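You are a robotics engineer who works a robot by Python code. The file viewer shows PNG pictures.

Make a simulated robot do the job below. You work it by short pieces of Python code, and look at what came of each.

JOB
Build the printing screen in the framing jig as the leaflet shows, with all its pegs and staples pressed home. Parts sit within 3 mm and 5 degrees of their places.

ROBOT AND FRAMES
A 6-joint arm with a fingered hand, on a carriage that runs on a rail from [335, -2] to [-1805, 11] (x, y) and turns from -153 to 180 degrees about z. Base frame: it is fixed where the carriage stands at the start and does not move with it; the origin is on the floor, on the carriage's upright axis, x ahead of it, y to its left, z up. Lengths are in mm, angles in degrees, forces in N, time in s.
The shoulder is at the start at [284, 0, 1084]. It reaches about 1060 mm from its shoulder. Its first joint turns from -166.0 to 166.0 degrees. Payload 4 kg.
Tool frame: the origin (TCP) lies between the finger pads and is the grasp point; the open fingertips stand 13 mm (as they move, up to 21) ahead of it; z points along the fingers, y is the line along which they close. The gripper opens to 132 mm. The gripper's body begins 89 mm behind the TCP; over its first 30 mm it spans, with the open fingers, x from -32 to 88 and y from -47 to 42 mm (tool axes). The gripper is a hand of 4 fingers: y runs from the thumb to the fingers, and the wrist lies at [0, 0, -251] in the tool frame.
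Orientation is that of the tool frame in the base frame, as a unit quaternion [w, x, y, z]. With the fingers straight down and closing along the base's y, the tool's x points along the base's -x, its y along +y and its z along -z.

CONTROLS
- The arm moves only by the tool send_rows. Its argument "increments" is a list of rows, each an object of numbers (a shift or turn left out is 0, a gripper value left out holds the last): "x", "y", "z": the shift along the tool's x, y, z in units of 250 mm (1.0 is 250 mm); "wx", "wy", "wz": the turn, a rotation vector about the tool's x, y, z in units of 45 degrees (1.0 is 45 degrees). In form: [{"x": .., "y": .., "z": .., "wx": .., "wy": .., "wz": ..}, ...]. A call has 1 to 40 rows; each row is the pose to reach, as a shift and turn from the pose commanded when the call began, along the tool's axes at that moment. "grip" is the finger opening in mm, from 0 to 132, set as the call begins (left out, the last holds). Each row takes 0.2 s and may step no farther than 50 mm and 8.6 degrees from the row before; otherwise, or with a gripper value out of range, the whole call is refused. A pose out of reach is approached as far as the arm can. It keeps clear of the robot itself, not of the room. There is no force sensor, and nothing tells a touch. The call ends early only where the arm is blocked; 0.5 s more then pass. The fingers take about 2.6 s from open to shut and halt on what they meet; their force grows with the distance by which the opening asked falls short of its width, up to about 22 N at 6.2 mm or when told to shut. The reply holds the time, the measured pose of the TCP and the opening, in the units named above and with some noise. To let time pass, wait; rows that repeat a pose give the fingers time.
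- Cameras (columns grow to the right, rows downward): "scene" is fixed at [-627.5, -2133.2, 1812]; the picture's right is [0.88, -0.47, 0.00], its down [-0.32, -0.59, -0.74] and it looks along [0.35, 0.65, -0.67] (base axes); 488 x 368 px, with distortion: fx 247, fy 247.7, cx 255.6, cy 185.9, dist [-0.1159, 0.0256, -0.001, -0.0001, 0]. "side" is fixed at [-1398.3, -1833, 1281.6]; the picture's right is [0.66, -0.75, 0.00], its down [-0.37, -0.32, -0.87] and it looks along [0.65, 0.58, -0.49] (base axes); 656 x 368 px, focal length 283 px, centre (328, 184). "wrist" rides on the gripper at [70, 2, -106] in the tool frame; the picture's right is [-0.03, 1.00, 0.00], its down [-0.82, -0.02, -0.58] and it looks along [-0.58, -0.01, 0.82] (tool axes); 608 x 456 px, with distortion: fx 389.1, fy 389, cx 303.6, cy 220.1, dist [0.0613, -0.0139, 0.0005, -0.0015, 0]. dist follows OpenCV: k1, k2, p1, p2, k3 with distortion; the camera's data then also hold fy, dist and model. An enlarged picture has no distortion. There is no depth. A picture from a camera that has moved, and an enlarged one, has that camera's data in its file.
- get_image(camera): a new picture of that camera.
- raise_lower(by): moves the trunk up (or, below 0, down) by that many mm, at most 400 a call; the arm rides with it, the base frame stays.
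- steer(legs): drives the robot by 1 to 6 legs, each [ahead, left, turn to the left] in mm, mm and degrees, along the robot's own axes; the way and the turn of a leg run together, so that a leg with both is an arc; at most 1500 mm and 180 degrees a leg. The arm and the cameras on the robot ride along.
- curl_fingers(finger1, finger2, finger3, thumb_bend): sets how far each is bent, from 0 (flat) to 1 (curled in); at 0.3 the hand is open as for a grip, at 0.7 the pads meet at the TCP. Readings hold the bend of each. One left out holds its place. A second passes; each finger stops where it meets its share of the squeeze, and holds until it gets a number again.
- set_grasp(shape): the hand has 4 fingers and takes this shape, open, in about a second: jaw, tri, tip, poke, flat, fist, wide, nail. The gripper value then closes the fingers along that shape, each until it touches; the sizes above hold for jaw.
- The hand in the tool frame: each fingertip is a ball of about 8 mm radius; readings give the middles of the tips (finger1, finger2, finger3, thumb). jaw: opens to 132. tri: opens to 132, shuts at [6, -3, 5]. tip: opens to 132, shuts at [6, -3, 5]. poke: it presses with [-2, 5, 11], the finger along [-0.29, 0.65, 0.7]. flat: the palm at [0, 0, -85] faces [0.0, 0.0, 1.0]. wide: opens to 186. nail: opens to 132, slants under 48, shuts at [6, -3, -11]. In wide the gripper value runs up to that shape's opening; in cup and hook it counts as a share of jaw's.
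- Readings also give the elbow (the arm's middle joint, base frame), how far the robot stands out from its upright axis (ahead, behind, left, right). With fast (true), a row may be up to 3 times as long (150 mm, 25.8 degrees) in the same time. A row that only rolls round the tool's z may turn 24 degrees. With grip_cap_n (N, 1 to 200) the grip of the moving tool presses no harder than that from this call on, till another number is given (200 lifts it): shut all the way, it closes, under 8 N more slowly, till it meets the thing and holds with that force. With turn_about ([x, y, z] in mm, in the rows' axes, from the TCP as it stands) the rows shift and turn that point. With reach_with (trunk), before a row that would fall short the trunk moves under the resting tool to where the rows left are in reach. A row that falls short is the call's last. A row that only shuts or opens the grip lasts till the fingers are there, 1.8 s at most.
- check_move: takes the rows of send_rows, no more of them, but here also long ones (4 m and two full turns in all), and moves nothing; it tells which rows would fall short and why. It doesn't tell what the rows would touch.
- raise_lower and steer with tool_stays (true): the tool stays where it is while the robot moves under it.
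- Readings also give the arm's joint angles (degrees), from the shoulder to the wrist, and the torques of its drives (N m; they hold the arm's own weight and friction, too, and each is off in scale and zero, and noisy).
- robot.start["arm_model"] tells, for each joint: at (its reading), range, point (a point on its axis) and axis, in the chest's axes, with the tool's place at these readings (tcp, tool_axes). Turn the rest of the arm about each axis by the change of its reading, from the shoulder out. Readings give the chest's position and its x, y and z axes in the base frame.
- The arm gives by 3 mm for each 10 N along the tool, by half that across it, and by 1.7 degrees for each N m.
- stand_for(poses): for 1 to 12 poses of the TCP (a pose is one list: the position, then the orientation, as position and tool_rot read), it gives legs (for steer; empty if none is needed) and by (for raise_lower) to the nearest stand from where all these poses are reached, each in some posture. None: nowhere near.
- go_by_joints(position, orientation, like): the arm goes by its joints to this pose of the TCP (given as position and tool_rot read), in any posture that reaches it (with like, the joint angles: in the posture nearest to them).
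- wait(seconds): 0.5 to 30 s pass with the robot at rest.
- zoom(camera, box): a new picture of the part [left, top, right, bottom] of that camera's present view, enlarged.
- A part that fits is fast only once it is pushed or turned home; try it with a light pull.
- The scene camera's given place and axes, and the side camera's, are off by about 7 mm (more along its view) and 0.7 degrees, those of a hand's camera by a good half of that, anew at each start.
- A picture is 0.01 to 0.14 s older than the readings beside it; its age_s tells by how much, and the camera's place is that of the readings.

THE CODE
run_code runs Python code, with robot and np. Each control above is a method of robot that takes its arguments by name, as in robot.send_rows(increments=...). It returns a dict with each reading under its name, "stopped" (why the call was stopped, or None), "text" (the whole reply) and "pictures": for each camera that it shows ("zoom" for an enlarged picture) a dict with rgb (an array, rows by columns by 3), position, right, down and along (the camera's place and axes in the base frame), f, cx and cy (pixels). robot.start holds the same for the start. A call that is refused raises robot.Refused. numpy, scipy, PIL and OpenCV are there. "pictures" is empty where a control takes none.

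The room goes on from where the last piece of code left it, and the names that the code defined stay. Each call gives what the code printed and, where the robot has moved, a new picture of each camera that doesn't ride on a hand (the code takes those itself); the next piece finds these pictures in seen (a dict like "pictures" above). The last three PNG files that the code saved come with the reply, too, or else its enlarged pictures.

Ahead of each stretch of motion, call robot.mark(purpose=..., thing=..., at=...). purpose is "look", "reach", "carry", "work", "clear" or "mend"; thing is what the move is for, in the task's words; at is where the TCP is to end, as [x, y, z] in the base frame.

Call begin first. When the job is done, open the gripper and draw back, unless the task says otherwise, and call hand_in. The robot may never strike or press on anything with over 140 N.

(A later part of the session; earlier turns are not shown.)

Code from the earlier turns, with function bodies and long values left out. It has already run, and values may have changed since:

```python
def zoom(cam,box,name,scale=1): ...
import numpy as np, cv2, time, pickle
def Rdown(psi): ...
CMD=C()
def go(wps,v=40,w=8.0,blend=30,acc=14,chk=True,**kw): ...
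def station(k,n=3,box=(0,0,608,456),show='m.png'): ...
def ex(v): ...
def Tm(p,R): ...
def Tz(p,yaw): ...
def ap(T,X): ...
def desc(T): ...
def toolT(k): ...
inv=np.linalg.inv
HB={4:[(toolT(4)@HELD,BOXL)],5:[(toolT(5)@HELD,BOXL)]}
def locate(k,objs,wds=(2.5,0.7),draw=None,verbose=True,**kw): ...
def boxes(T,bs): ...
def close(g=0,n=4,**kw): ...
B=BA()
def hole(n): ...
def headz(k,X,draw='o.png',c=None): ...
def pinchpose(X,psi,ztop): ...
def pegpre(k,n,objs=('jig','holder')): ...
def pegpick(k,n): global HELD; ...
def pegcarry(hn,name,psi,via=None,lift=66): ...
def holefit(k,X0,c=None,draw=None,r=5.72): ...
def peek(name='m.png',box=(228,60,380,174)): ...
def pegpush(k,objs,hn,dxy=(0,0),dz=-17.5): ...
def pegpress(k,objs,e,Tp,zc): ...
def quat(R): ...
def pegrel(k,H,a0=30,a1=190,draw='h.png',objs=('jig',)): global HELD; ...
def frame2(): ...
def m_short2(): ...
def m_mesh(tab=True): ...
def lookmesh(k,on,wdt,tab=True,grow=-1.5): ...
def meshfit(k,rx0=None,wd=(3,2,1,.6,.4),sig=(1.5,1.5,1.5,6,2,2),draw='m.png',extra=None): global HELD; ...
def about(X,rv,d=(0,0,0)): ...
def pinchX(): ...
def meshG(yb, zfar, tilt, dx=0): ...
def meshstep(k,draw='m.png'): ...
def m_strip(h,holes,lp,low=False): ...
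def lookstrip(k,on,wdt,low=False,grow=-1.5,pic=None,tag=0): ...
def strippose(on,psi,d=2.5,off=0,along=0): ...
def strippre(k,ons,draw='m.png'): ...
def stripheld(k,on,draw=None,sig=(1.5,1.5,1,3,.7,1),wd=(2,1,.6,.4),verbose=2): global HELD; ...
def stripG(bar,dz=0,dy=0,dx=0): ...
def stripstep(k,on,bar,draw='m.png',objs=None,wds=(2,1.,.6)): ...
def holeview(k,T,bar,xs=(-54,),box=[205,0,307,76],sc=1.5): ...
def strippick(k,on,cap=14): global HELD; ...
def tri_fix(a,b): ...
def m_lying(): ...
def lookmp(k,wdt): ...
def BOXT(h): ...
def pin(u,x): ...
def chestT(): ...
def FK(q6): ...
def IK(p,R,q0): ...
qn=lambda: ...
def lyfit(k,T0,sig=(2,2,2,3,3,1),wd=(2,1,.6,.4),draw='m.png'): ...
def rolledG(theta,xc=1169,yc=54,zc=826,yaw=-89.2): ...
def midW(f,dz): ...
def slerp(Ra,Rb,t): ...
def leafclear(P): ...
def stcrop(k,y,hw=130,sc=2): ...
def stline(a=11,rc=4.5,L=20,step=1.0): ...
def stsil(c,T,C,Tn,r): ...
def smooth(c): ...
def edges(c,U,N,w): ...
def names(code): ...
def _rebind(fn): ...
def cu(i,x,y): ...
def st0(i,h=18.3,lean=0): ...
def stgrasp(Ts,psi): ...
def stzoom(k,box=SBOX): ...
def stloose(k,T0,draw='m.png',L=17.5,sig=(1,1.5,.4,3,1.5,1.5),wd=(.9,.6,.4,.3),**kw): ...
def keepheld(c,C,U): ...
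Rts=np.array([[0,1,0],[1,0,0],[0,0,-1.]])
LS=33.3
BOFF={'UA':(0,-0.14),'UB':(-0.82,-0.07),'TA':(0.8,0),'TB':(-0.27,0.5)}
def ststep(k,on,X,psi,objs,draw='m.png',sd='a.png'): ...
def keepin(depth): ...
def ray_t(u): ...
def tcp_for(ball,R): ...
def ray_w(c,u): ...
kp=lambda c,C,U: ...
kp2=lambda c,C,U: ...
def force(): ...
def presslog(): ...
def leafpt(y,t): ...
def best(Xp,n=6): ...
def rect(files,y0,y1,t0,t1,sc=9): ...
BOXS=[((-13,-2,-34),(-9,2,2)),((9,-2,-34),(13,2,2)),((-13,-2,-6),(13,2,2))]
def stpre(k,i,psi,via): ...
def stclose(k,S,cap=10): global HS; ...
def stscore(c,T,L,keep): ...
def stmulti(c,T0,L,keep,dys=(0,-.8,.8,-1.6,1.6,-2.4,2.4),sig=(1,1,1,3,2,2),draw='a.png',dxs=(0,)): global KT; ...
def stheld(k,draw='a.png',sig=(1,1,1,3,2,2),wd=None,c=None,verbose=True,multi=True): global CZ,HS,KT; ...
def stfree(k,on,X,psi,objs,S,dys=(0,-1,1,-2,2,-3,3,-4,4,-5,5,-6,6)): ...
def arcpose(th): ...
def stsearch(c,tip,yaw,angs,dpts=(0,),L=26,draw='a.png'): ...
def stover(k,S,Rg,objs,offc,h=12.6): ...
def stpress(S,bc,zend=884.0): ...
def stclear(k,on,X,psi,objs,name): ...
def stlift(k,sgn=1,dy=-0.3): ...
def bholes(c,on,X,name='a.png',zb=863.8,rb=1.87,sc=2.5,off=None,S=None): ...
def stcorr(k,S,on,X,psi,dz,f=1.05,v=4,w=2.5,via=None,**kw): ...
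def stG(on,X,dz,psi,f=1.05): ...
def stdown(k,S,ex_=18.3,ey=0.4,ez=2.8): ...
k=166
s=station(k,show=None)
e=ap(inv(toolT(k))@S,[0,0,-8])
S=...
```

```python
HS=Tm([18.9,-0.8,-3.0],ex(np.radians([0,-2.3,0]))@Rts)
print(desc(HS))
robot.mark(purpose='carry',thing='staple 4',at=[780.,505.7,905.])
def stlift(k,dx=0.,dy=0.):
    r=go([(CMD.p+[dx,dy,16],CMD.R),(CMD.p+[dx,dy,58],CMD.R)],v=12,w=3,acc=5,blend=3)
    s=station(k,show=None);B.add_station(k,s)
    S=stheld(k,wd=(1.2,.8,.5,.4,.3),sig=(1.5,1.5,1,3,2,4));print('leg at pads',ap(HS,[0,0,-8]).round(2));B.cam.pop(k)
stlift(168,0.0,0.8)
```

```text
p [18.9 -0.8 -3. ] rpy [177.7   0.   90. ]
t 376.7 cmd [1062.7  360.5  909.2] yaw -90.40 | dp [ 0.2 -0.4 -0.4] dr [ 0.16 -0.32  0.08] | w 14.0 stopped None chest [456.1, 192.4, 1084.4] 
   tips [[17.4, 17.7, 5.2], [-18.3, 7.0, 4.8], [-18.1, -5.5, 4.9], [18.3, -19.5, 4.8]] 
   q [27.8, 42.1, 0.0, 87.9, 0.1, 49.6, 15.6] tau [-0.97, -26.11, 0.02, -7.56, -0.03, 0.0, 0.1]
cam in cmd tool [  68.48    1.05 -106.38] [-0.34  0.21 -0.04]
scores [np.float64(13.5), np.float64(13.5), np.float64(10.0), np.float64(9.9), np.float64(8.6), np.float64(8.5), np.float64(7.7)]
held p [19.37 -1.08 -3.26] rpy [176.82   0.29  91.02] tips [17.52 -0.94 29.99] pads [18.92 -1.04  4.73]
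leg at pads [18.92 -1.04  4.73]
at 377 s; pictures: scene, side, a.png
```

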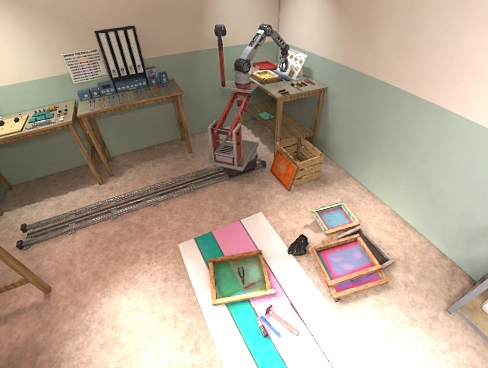

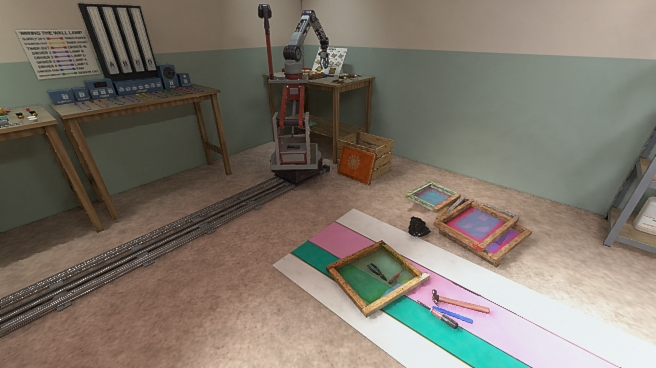

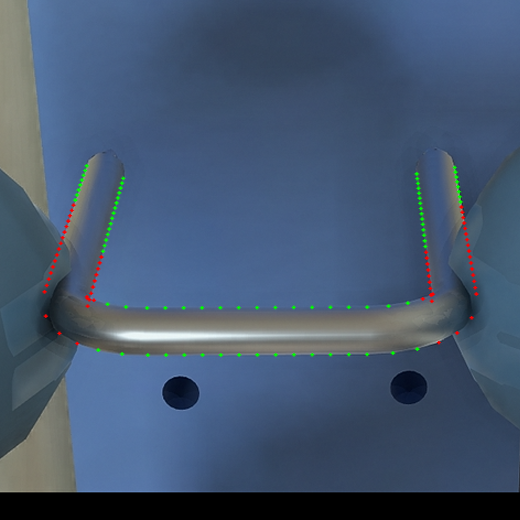

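```python
G=stG('TA',-65,6,0,f=1.0);Tt=G@inv(HS);print(desc(G),desc(Tt))
pt,Rt=Tt[:3,3],Tt[:3,:3]
p0=CMD.p.copy();R0=CMD.R.copy()
wps=[(np.r_[p0[0]-20,p0[1]+10,934.],slerp(R0,Rt,0.08)),(np.r_[pt[0]+14,pt[1]-7,934.],slerp(R0,Rt,0.97)),(pt+[0,0,12],Rt),(pt,Rt)]
r=go(wps,v=32,w=7.5,blend=14,acc=9)
OA2=('TA','jig','L2p','UB')
S,G=ststep(169,'TA',-65,0,OA2,sd=None)
c=stzoom(169,[252,88,342,130]);bholes(c,'TA',-65,name='a.png',S=S,sc=2.2)
```

```text
p [762.88 505.79 912.45] rpy [ 0.    0.   89.77] p [782.02 507.12 908.11] rpy [-179.76   -3.18 -179.2 ]
t 380.3 cmd [782.  507.1 908.1] yaw 0.81 | dp [-1.1  1.5  1.2] dr [-0.09 -0.2  -0.34] | w 14.0 stopped None chest [456.0, 192.3, 1084.5] 
   tips [[17.4, 17.7, 5.2], [-18.3, 7.0, 4.8], [-18.1, -5.5, 4.9], [18.3, -19.5, 4.8]] 
   q [0.0, 25.8, 0.0, 120.3, 2.9, 36.4, -49.6] tau [-0.51, -18.72, 0.12, -5.86, 0.11, 0.1, 0.02]
cam in cmd tool [  70.65    2.74 -107.34] [ 0.18 -0.2   0.39]
scores [np.float64(13.5), np.float64(12.9), np.float64(11.2), np.float64(11.1), np.float64(10.3), np.float64(10.3), np.float64(10.0)]
mount [1.84 2.36 1.95] [ 0.8  -0.18 -0.09]
169 -rep [-0.34  0.29 -0.71] [ 0.08 -0.02 -0.01] -read [ 0.29 -0.63 -0.46]  tool-cmd [-0.83  0.86  0.73] [-0.12 -0.22 -0.39]
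('TA', 169, 0) [(17, 0.4), (15, 0.2), (48, 0.0), (16, 0.3), (5, 0.9)]
('jig', 169, 0) [(16, 0.2), (16, -1.0), (4, -0.8)]
('L2p', 169, 0) [(55, -0.0), (2, -1.3)]
('UB', 169, 0) [(22, 0.1), (8, 0.1)]
scores [np.float64(13.5), np.float64(12.8), np.float64(11.2), np.float64(11.1), np.float64(10.3), np.float64(10.2), np.float64(10.0)]
held p [19.57 -1.07 -3.24] rpy [176.89   0.29  91.  ] tips [17.76 -0.94 30.01] pads [19.13 -1.04  4.75]
tips off [-1.05  0.89  6.62] deg [-0.12 -0.16 -0.35]
at 380 s; pictures: scene, side, m.png, a.png
```

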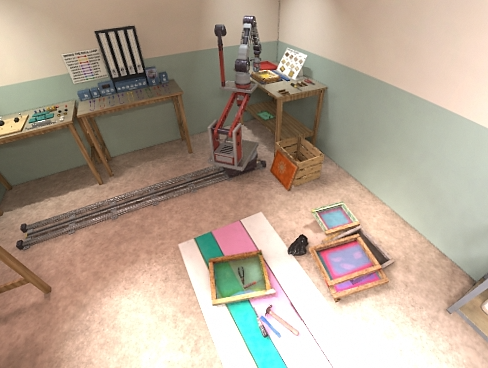

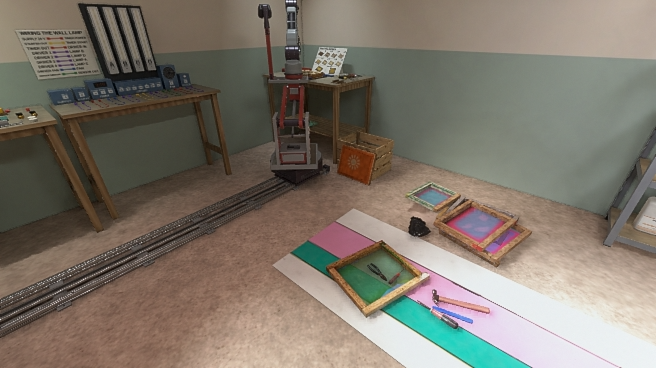

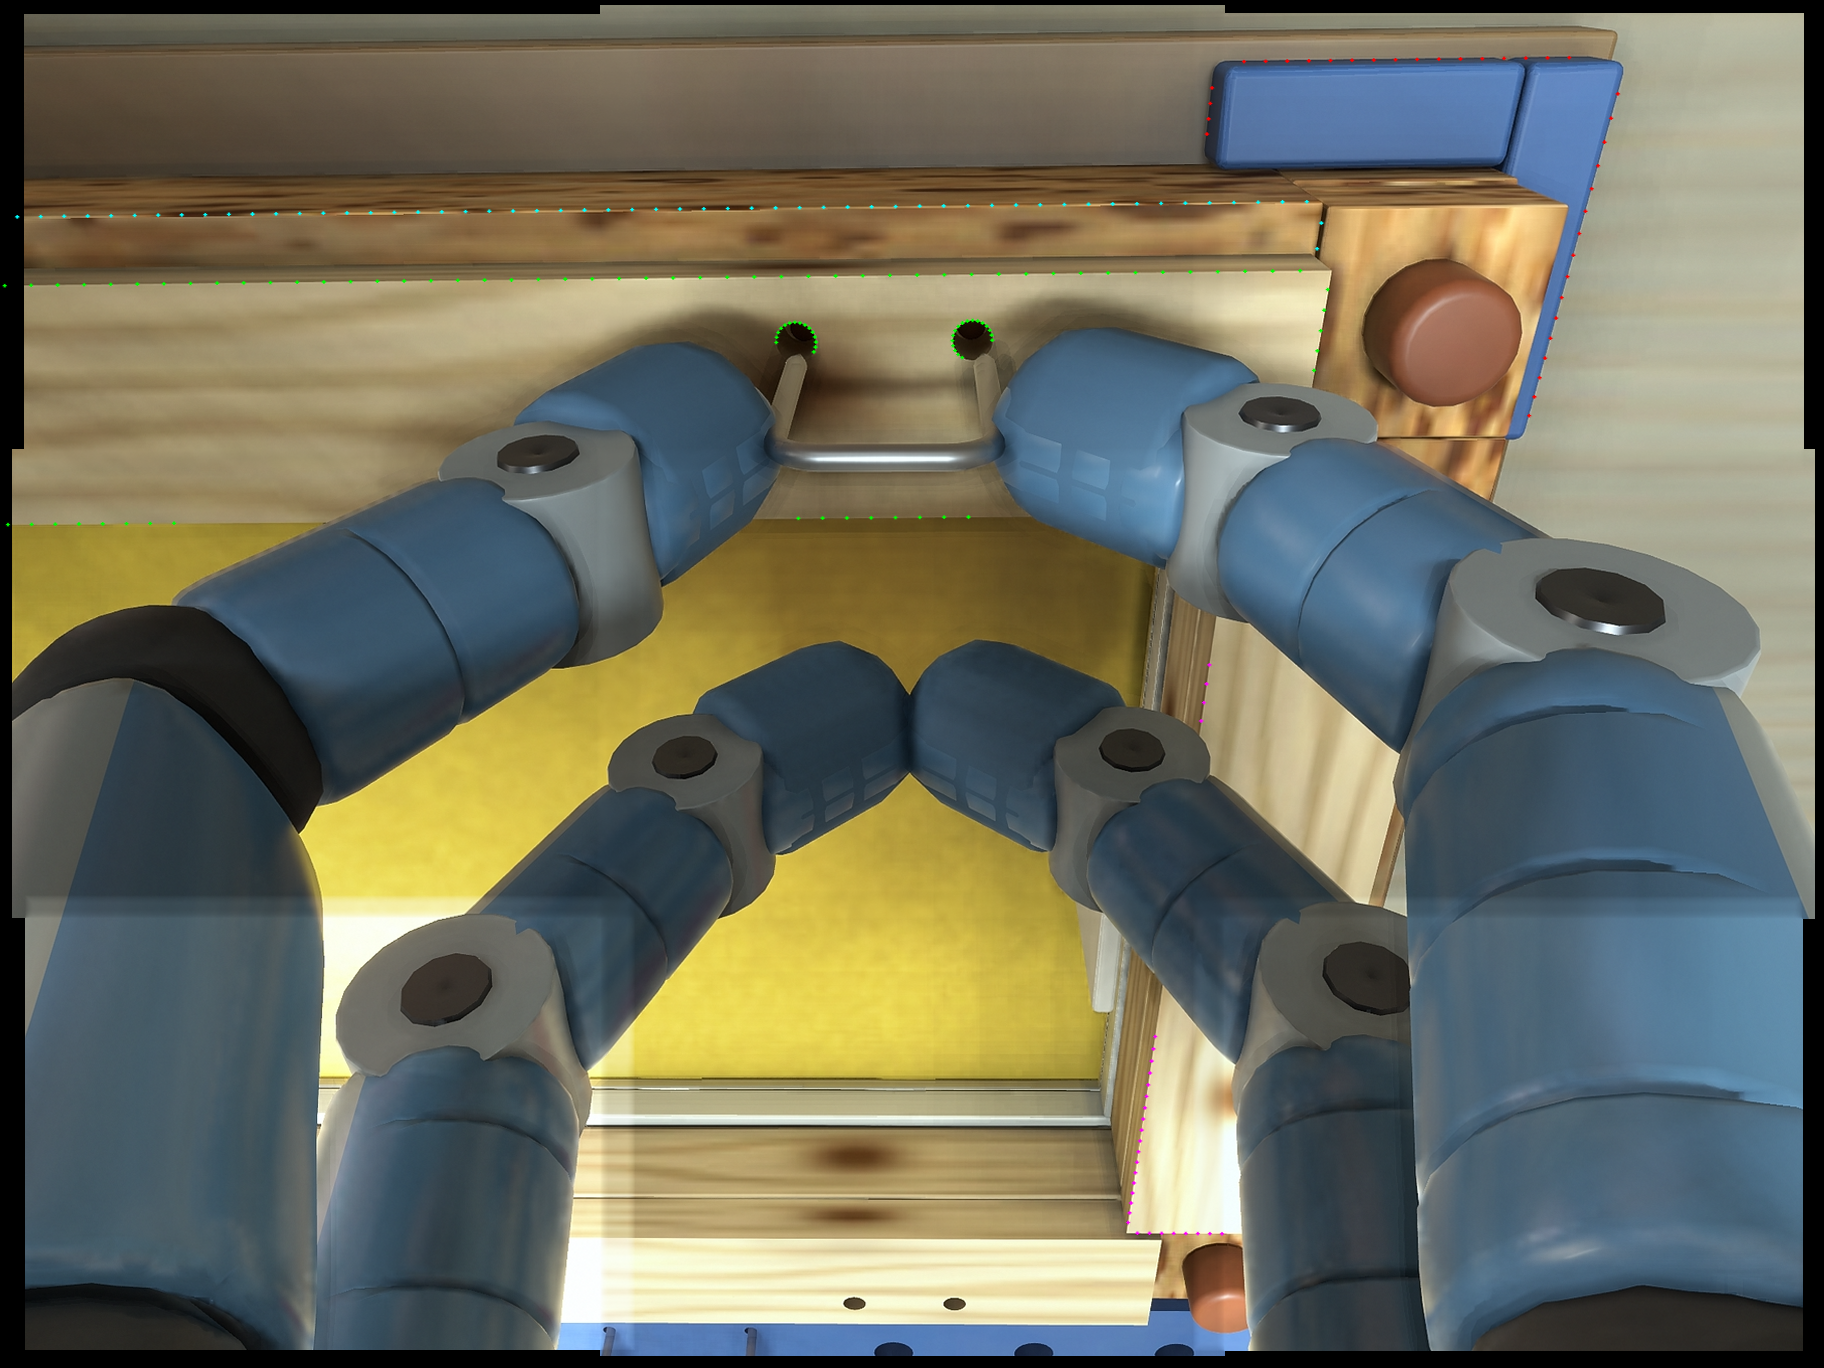

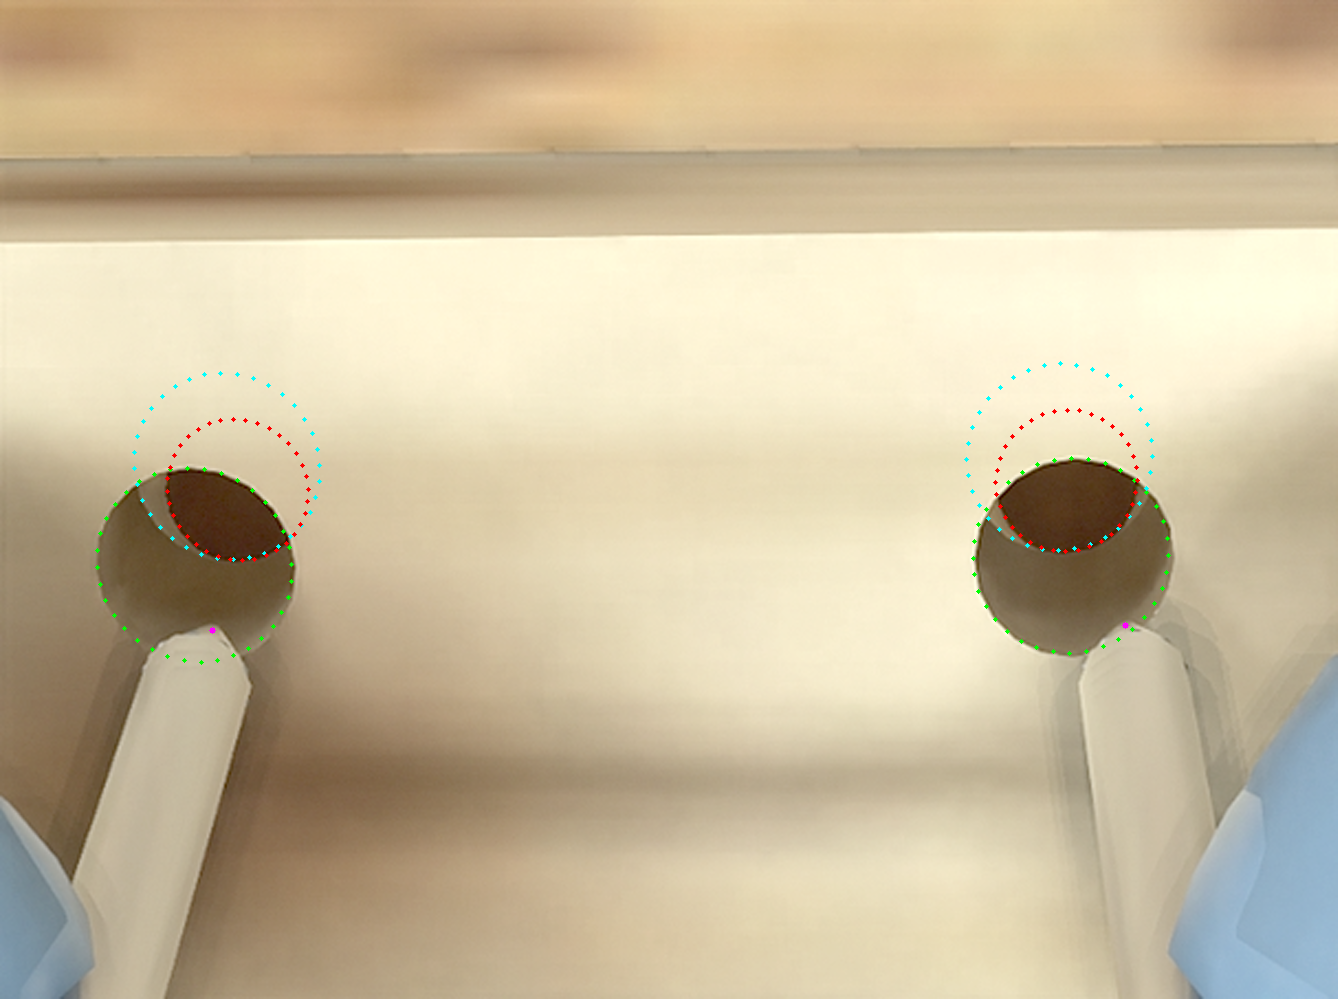

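```python
def stG(on,X,dz,psi,f=1.0):
    T=B.obj[on]['T'];p=ap(T,[X,0,0])+np.r_[f*np.array(BOFF[on]),LS+dz];ya=np.degrees(np.arctan2(T[1,0],T[0,0]));want=psi+90
    ya+=180*np.round((want-ya)/180);return Tz(p,ya)
def sttrans(S,on,X,psi,dz,bias=(0,0),via=None,v=4,yaw=True):
    G=stG(on,X,dz,psi);tip=ap(S,[0,0,-LS]);tg=ap(G,[0,0,-LS])+np.r_[bias,0]
    dy=(np.arctan2(G[1,0],G[0,0])-np.arctan2(S[1,0],S[0,0])+np.pi/2)%np.pi-np.pi/2
    Rz=ex([0,0,dy if yaw else 0]);pn=tg+Rz@(CMD.p-tip);Rn=Rz@CMD.R
    wps=[(pn,Rn)]
    if via is not None: wps=[(pn+[0,0,via],Rn)]+wps
    return go(wps,v=v,w=2.5,acc=3,blend=1.5)
r=sttrans(S,'TA',-65,0,-3.0,bias=(-0.3,0.1),via=5)
S,G=ststep(170,'TA',-65,0,OA2,draw=None,sd=None)
c=stzoom(170,[252,92,342,134]);bholes(c,'TA',-65,name='a.png',S=S,sc=1.6)
```

```text
t 381.2 cmd [782.7 506.4 898.5] yaw 1.16 | dp [-1.   3.2 -1.7] dr [-0.08 -0.2  -0.24] | w 14.0 stopped None chest [456.1, 192.4, 1084.4] 
   tips [[17.4, 17.7, 5.2], [-18.3, 7.0, 4.8], [-18.1, -5.5, 4.9], [18.3, -19.5, 4.8]] 
   q [0.1, 27.2, 0.0, 120.3, 3.0, 35.0, -50.3] tau [-1.03, -18.92, 0.11, -5.51, 0.06, 0.09, 0.05]
cam in cmd tool [  69.65    4.02 -104.32] [ 0.19 -0.28  0.22]
scores [np.float64(13.5), np.float64(11.8), np.float64(11.3), np.float64(11.1), np.float64(11.1), np.float64(10.9), np.float64(9.9)]
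mount [1.83 2.36 1.95] [ 0.8  -0.18 -0.09]
170 -rep [-0.45  0.1   0.26] [ 0.04  0.02 -0.05] -read [ 0.97 -1.14  0.36]  tool-cmd [-0.07  2.02 -1.34] [-0.15 -0.26 -0.26]
('TA', 170, 0) [(15, 0.3), (7, -0.1), (45, -0.0), (14, 0.2), (5, 0.1)]
('jig', 170, 0) [(5, 1.1), (16, -0.2), (4, -1.1)]
('L2p', 170, 0) [(52, 0.1), (2, -2.0)]
('UB', 170, 0) [(24, 0.0), (7, 0.2)]
scores [np.float64(13.2), np.float64(11.2), np.float64(11.1), np.float64(10.9), np.float64(10.9), np.float64(10.9), np.float64(9.8)]
held p [19.56 -1.06 -3.2 ] rpy [176.87   0.06  91.49] tips [17.74 -1.08 30.05] pads [19.12 -1.07  4.78]
tips off [ 0.5   1.05 -5.12] deg [-0.41 -0.22 -0.35]
at 381 s; pictures: scene, side, a.png
```

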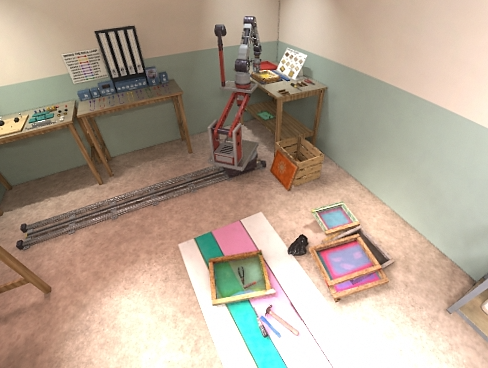

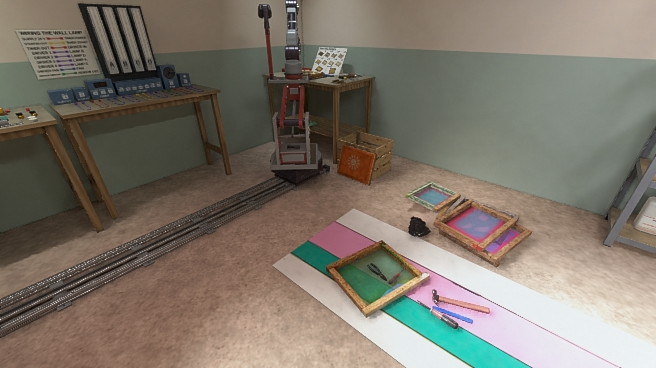

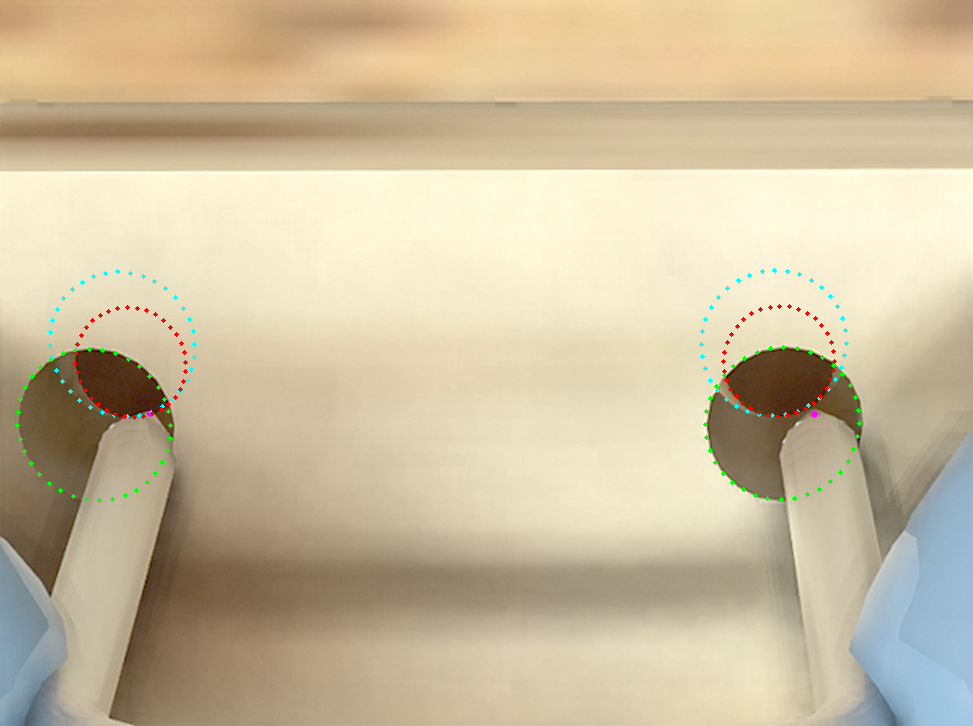

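```python
r=go([(CMD.p+[-0.5,-1.05,0.4],CMD.R)],v=3,w=2,acc=3)
S,G=ststep(171,'TA',-65,0,OA2,draw=None,sd=None)
c=stzoom(171,[252,92,342,134]);bholes(c,'TA',-65,name='a.png',S=S,sc=1.6)
```

```text
t 381.7 cmd [782.2 505.4 898.9] yaw 1.16 | dp [-1.7  3.2 -0.3] dr [-0.19 -0.2  -0.12] | w 14.0 stopped None chest [456.0, 192.4, 1084.5] 
   tips [[17.4, 17.7, 5.2], [-18.3, 7.0, 4.8], [-18.1, -5.5, 4.9], [18.3, -19.5, 4.8]] 
   q [0.1, 26.8, 0.0, 120.7, 3.0, 34.9, -50.3] tau [-1.02, -18.93, 0.19, -5.45, -0.01, 0.11, 0.09]
cam in cmd tool [  72.04    4.31 -105.89] [ 0.05 -0.27  0.27]
scores [np.float64(13.6), np.float64(11.9), np.float64(11.8), np.float64(11.2), np.float64(10.8), np.float64(10.8), np.float64(10.0)]
mount [1.83 2.36 1.95] [ 0.8  -0.18 -0.08]
171 -rep [ 0.46 -0.47 -0.53] [ 0.01 -0.01  0.  ] -read [ 0.32 -1.33 -0.11]  tool-cmd [-1.42  1.89 -0.41] [-0.06 -0.28 -0.26]
('TA', 171, 0) [(6, 0.5), (46, 0.0), (16, 0.0), (4, 0.4)]
('jig', 171, 0) [(5, 0.1), (16, -0.2), (4, -0.5)]
('L2p', 171, 0) [(52, 0.0), (2, -1.5)]
('UB', 171, 0) [(24, 0.0), (7, 0.1)]
scores [np.float64(13.5), np.float64(12.0), np.float64(11.9), np.float64(11.3), np.float64(11.0), np.float64(10.9), np.float64(10.5)]
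held p [19.83 -1.06 -3.72] rpy [176.29   0.31  91.45] tips [17.68 -0.94 29.51] pads [19.32 -1.03  4.26]
tips off [-1.27  0.04 -3.28] deg [-0.07 -0.81 -0.32]
at 382 s; pictures: scene, side, a.png
```

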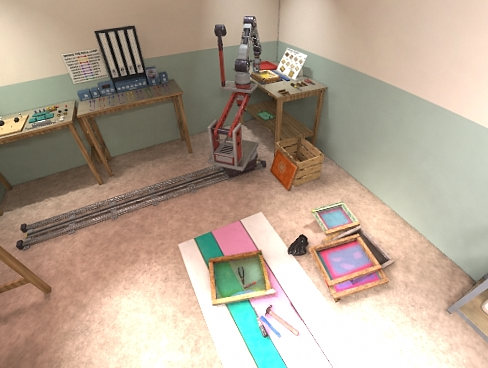

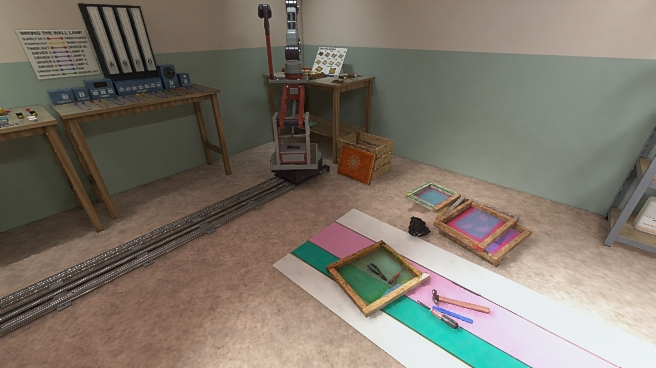

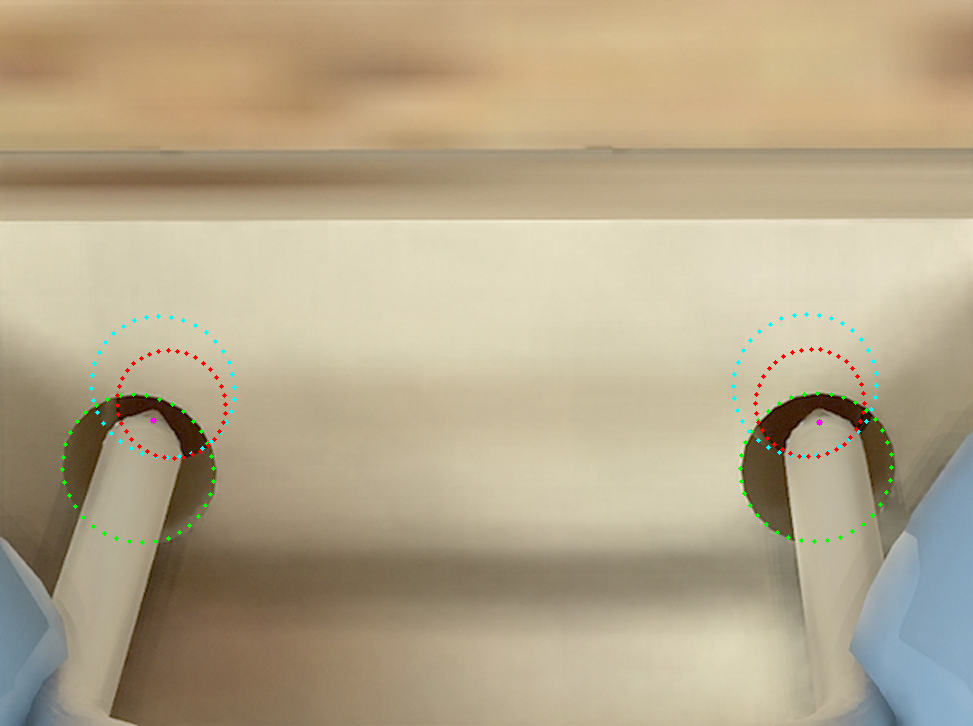

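```python
r=go([(CMD.p+[0.3,0,-1.3],CMD.R)],v=2,w=2,acc=3)
S,G=ststep(172,'TA',-65,0,OA2,draw=None,sd=None)
c=stzoom(172,[252,92,342,134]);bholes(c,'TA',-65,name='a.png',S=S,sc=1.6)
```

```text
t 382.2 cmd [782.5 505.4 897.6] yaw 1.16 | dp [-2.1  2.3 -0.6] dr [-0.19 -0.2  -0.12] | w 14.0 stopped None chest [456.1, 192.3, 1084.5] 
   tips [[17.4, 17.7, 5.2], [-18.3, 7.0, 4.8], [-18.1, -5.5, 4.9], [18.3, -19.5, 4.8]] 
   q [0.2, 27.0, 0.0, 120.7, 3.0, 34.8, -50.4] tau [-0.7, -18.5, -0.08, -6.1, 0.06, 0.24, 0.04]
cam in cmd tool [  70.08    2.67 -105.99] [ 0.06 -0.3   0.3 ]
scores [np.float64(13.8), np.float64(11.7), np.float64(11.6), np.float64(11.3), np.float64(11.2), np.float64(11.1), np.float64(10.9)]
mount [1.83 2.36 1.95] [ 0.8  -0.18 -0.08]
172 -rep [-0.92  0.53 -0.29] [0.02 0.03 0.04] -read [ 1.33 -1.03  0.42]  tool-cmd [-0.81  1.29 -0.18] [-0.06 -0.27 -0.26]
('TA', 172, 0) [(7, 0.3), (12, -0.0), (46, -0.0), (14, 0.0), (5, 0.1)]
('jig', 172, 0) [(5, 0.2), (16, -0.1), (4, -0.5)]
('L2p', 172, 0) [(52, 0.1), (2, -1.5)]
('UB', 172, 0) [(24, 0.0), (6, 0.1)]
scores [np.float64(13.7), np.float64(11.8), np.float64(11.5), np.float64(11.3), np.float64(11.2), np.float64(11.2), np.float64(10.7)]
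held p [19.96 -1.06 -3.96] rpy [176.05   0.28  91.29] tips [17.67 -0.95 29.26] pads [19.41 -1.03  4.02]
tips off [-0.34 -0.57 -4.12] deg [-0.09 -1.04 -0.15]
at 382 s; pictures: scene, side, a.png
```

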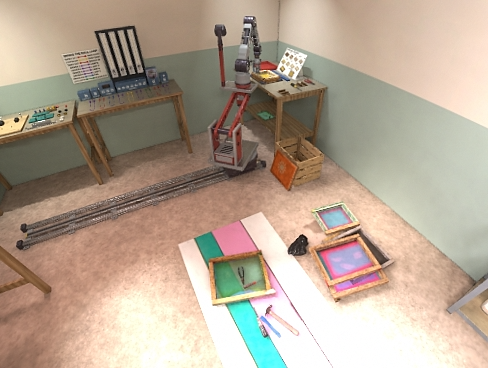

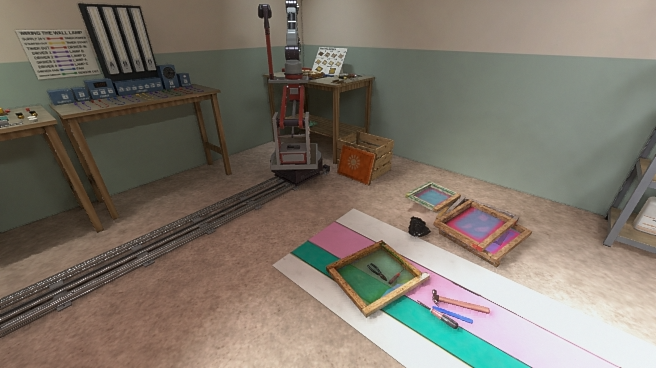

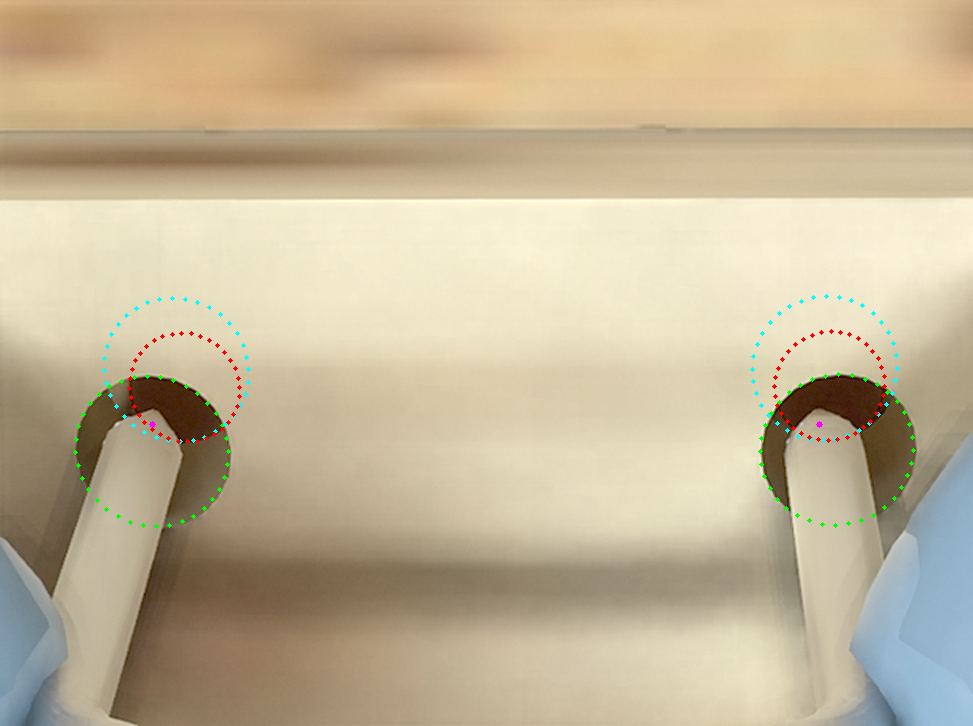

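```python
HS0=Tm([19.57,-1.07,-3.24],HS[:3,:3]@ex(np.radians([0.8,0,0])))
print(desc(HS0),ap(HS0,[0,0,-LS]))
r=go([(CMD.p+[0.2,0.6,-0.6],CMD.R),(CMD.p+[0.2,0.6,-4.0],CMD.R)],v=1.8,w=2,acc=3,blend=.3)
S,G=ststep(173,'TA',-65,0,OA2,draw=None,sd='m.png')
c=stzoom(173,[252,92,342,134]);bholes(c,'TA',-65,name='a.png',S=S,sc=1.6)
```

```text
p [19.57 -1.07 -3.24] rpy [176.85   0.28  91.29] [17.74 -0.95 30.01]
t 383.2 cmd [782.7 506.  893.6] yaw 1.16 | dp [ 0.3  1.7 -0.6] dr [-0.2  -0.2  -0.24] | w 14.0 stopped None chest [456.0, 192.3, 1084.5] 
   tips [[17.6, 17.4, 5.0], [-18.3, 7.0, 4.8], [-18.1, -5.5, 4.9], [18.3, -19.5, 4.8]] 
   q [0.2, 27.4, 0.0, 120.6, 3.0, 34.5, -50.5] tau [-0.83, -17.58, -0.05, -5.59, 0.05, -0.06, 0.08]
cam in cmd tool [  70.27    3.97 -106.29] [ 0.07 -0.17  0.18]
scores [np.float64(13.6), np.float64(13.6), np.float64(12.4), np.float64(10.9), np.float64(9.6), np.float64(8.9), np.float64(8.4)]
mount [1.83 2.36 1.95] [ 0.8  -0.18 -0.08]
173 -rep [-0.25 -0.58  0.15] [ 0.02 -0.03 -0.06] -read [-0.74 -0.2   1.09]  tool-cmd [-0.48  1.51  0.49] [-0.05 -0.2  -0.24]
('TA', 173, 0) [(8, 0.3), (5, 0.0), (45, 0.0), (14, 0.0), (4, 0.0)]
('jig', 173, 0) [(5, 0.1), (16, -0.2), (4, -0.4)]
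('L2p', 173, 0) [(51, 0.1), (2, -1.4)]
('UB', 173, 0) [(24, -0.0), (6, -0.2)]
scores [np.float64(13.6), np.float64(12.3), np.float64(11.0), np.float64(10.8), np.float64(10.7), np.float64(10.3), np.float64(9.7)]
held p [20.28 -1.26 -4.98] rpy [175.64  -0.08  91.47] tips [17.75 -1.37 28.23] pads [19.67 -1.28  3.  ]
tips off [ 0.12 -0.18 -6.37] deg [-0.46 -1.38 -0.29]
at 383 s; pictures: scene, side, m.png, a.png
```

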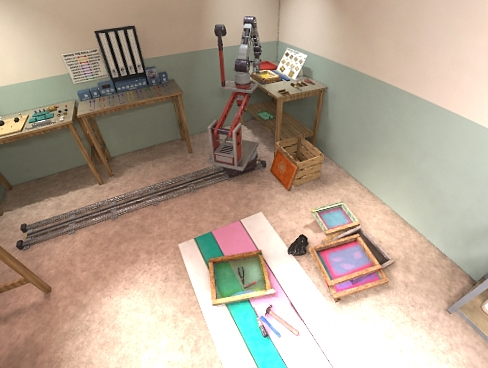

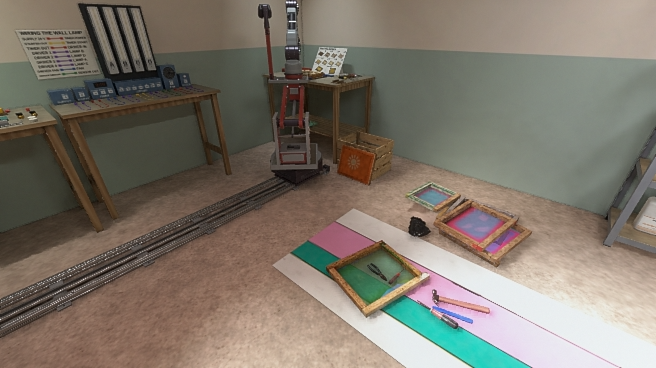

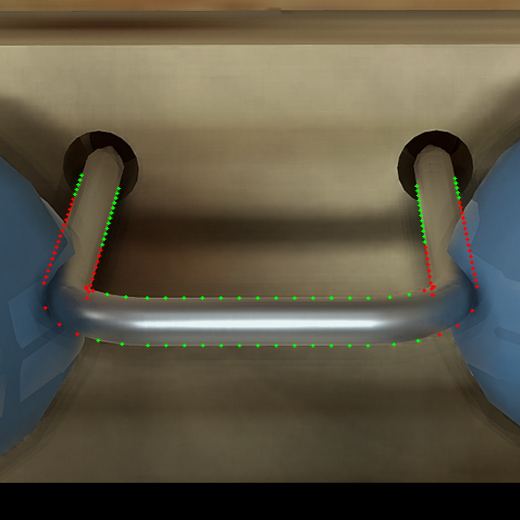

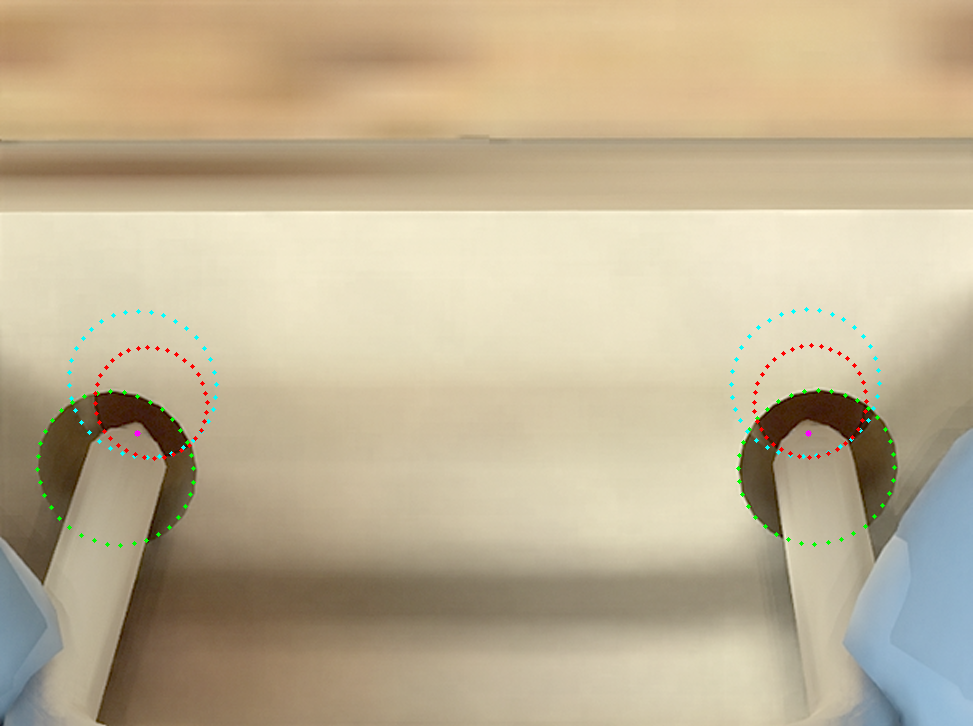

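```python
robot.mark(purpose='clear',thing='staple 4',at=[float(v) for v in CMD.p])
r=close(32,n=1)
S,G=stfree(174,'TA',-65,0,OA2,S)
```

```text
t 384.9 cmd [782.7 506.  893.6] yaw 1.16 | dp [-0.9  1.9 -0.4] dr [-0.08 -0.31 -0.24] | w 33.1 stopped None chest [456.0, 192.4, 1084.4] 
   tips [[18.5, 23.9, 5.3], [-17.2, 24.3, 4.9], [-18.1, -24.5, 5.1], [17.4, -24.0, 5.2]] 
   q [0.2, 27.5, 0.0, 120.6, 3.0, 34.3, -50.4] tau [-0.81, -19.0, 0.1, -5.86, -0.03, 0.16, 0.11]
cam in cmd tool [  70.65    4.59 -104.46] [-0.04 -0.23  0.26]
scores [13.2, 13.2, 11.6, 10.7, 10.7, 9.3] crown [762.06 506.35 899.27] tips off [ 0.01 -0.17 -7.2 ] deg [-1.12 -1.58 -0.05]
at 385 s; pictures: scene, side, a.png
```

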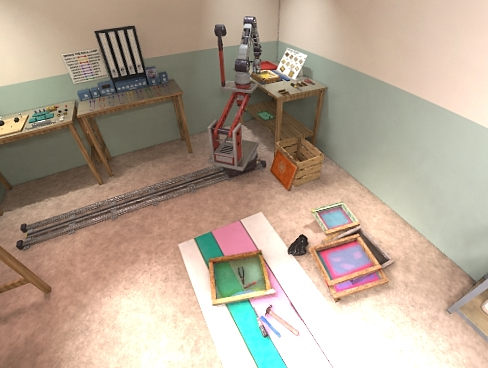

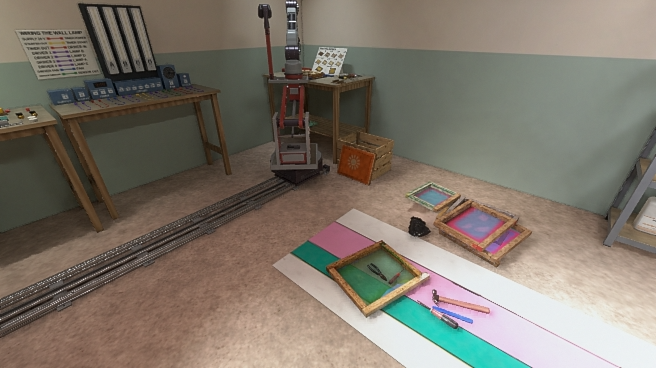

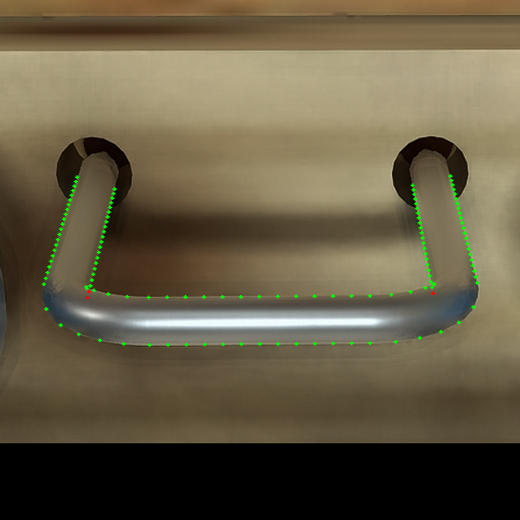

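```python
robot.mark(purpose='reach',thing='staple 4',at=[780.6,505.5,918.])
bc=stover(175,S,Rdown(0),OA2,np.array([-0.3,0.9,0.]),h=13.2)
pz=zoom('wrist',[226,70,374,181],'a.png',scale=1)
```

```text
t 387.8 cmd [780.4 504.9 917.7] yaw -0.00 | dp [ 1.2  2.6 -1.4] dr [-0.11 -0.23 -0.11] | w 0.0 stopped None chest [456.0, 192.4, 1084.4] 
   tips [[18.3, 6.8, 6.3], [-17.9, 7.9, 6.5], [-18.3, -5.4, 5.7], [17.8, -5.3, 5.4]] 
   q [-0.9, 23.7, 0.0, 122.2, -0.5, 34.0, -45.4] tau [-0.67, -17.64, 0.08, -5.79, -0.01, 0.16, 0.06]
cam in cmd tool [  70.66    2.55 -105.83] [-0.01 -0.25  0.14]
balls [763.16 506.78 911.43] minus crown [ 1.09  0.43 12.16]
at 388 s; pictures: scene, side, a.png
```

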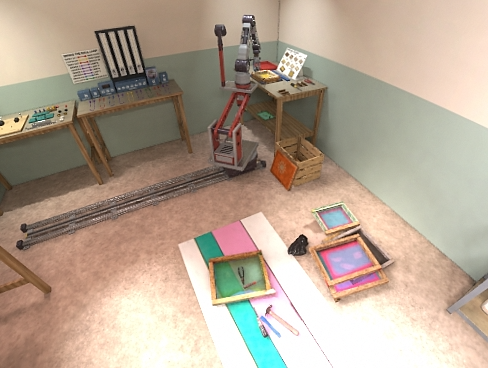

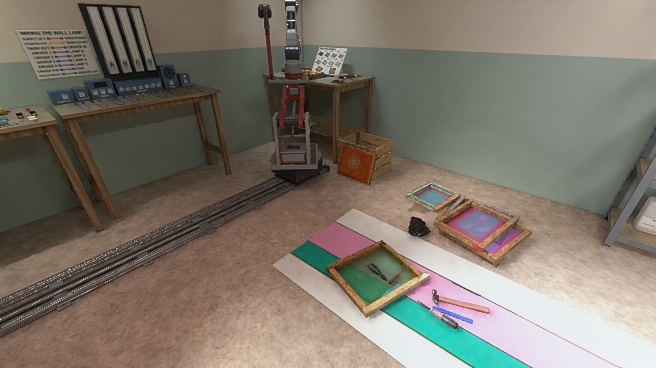

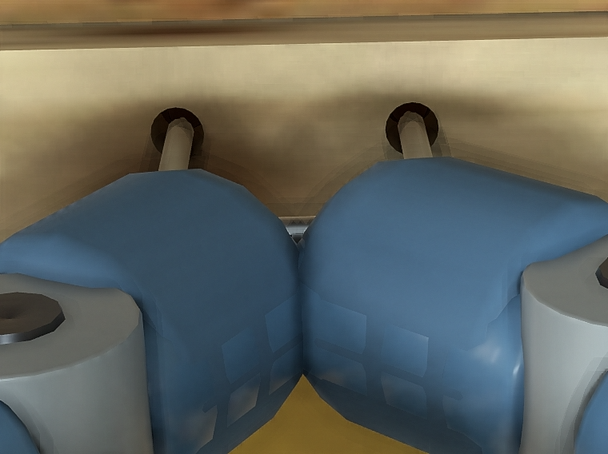

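```python
robot.mark(purpose='work',thing='staple 4',at=[780.2,504.5,896.])
p1=CMD.p+[-0.3,-0.5,0]
r=go([(np.r_[p1[:2],915.5],CMD.R),(np.r_[p1[:2],903.],CMD.R)],v=3,w=3,acc=3,blend=1);presslog()
k=176;s=station(k,show=None);B.add_station(k,s);HB[k]=boxes(S,BOXS)
locate(k,OA2,wds=(2,1,.5),draw=None,verbose=False)
print(ap(toolT(k),[18.2,0.2,5.3]).round(2))
pz=zoom('wrist',[226,70,374,181],'a.png',scale=1)
```

```text
t 389.6 cmd [780.1 504.4 903. ] yaw -0.00 | dp [1.6 2.4 2.5] dr [-0.11 -0.11 -0.11] | w 0.0 stopped None chest [455.9, 192.2, 1084.5] 
   tips [[17.7, 6.9, 5.0], [-18.4, 6.5, 4.3], [-17.8, -2.8, 4.0], [18.6, -3.8, 5.6]] 
   q [-0.8, 25.0, 0.0, 122.4, -0.3, 32.5, -45.7] tau [-0.82, -14.39, -0.04, -4.83, 0.09, 0.0, 0.05]
   cmd 903.0 read 905.5 tau -14.4
cam in cmd tool [  67.66    3.25 -108.8 ] [ 0.04 -0.16  0.11]
[763.05 506.35 900.04]
at 390 s; pictures: scene, side, a.png
```

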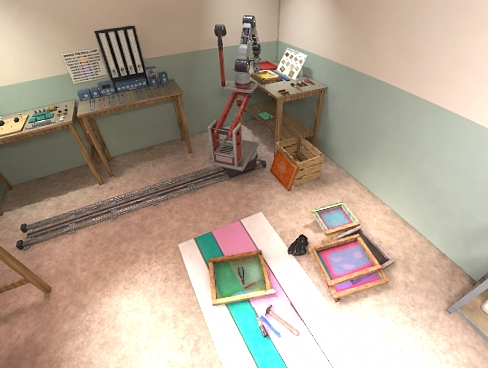

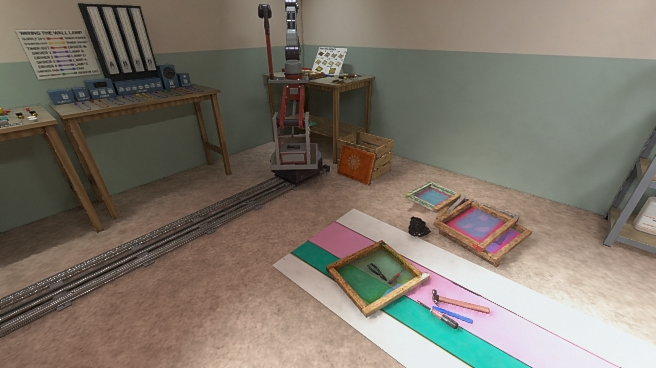

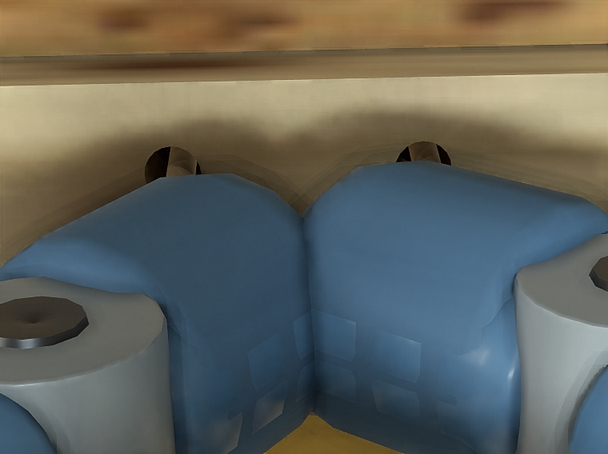

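```python
p1=CMD.p+[-0.3,-0.3,0]
r=go([(np.r_[p1[:2],884.5],CMD.R)],v=3.5,w=3,acc=3);presslog()
```

```text
t 391.0 cmd [779.8 504.1 884.5] yaw -0.00 | dp [ 1.9  1.9 12. ] dr [ 0.11  0.46 -0.11] | w 0.0 stopped None chest [455.2, 192.1, 1084.6] 
   tips [[17.6, 4.3, 5.6], [-18.4, 6.5, 4.3], [-17.8, -2.8, 4.0], [18.6, -3.8, 5.6]] 
   q [-0.5, 26.1, 0.0, 122.5, 0.5, 31.6, -46.7] tau [-1.11, -3.78, 0.13, 0.52, 0.04, -0.61, 0.11]
   cmd 884.5 read 896.5 tau -3.8
at 391 s; pictures: scene, side
```

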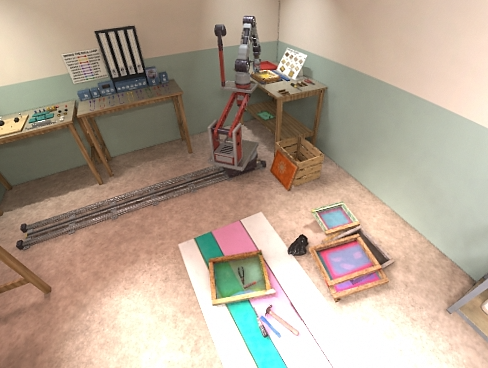

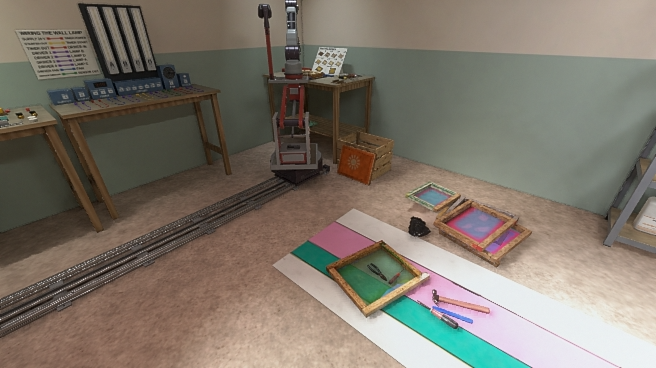

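```python
robot.mark(purpose='clear',thing='staple 4',at=[785.8,504.1,910.])
S=stclear(177,'TA',-65,0,OA2,'s4')
```

```text
t 392.8 cmd [785.8 504.1 910. ] yaw -0.00 | dp [-0.4  1.  -0.3] dr [-0.11 -0.34 -0.11] | w 35.0 stopped None chest [456.2, 193.3, 1083.5] 
   tips [[17.6, 24.0, 5.2], [-18.0, 23.5, 5.1], [-18.2, -25.4, 4.9], [17.7, -25.5, 4.9]] 
   q [-0.4, 24.7, 0.0, 122.0, -0.5, 33.2, -46.0] tau [-1.06, -17.41, 0.03, -6.1, -0.1, 0.06, 0.14]
cam in cmd tool [  69.36    2.15 -105.2 ] [ 0.07 -0.24  0.13]
mount [1.83 2.35 1.95] [ 0.8  -0.18 -0.08]
177 -rep [-0.6   0.29  0.31] [0.03 0.   0.01] -read [ 0.54 -0.23 -0.1 ]  tool-cmd [ 0.18  0.72 -0.4 ] [-0.04 -0.24 -0.12]
('TA', 177, 0) [(10, -0.1), (9, -0.1), (48, 0.0), (19, 0.0), (7, 0.2)]
('jig', 177, 0) [(7, 0.1), (5, -0.0), (4, -0.3)]
('L2p', 177, 0) [(54, 0.1), (2, -0.7)]
('UB', 177, 0) [(7, -0.2), (25, 0.2), (12, 0.0)]
scores [np.float64(13.3), np.float64(13.3), np.float64(13.3), np.float64(12.8), np.float64(11.3)]
s4 p [763.04 506.25 884.6 ] rpy [ 0.08  0.07 89.78]
at 393 s; pictures: scene, side, a.png
```

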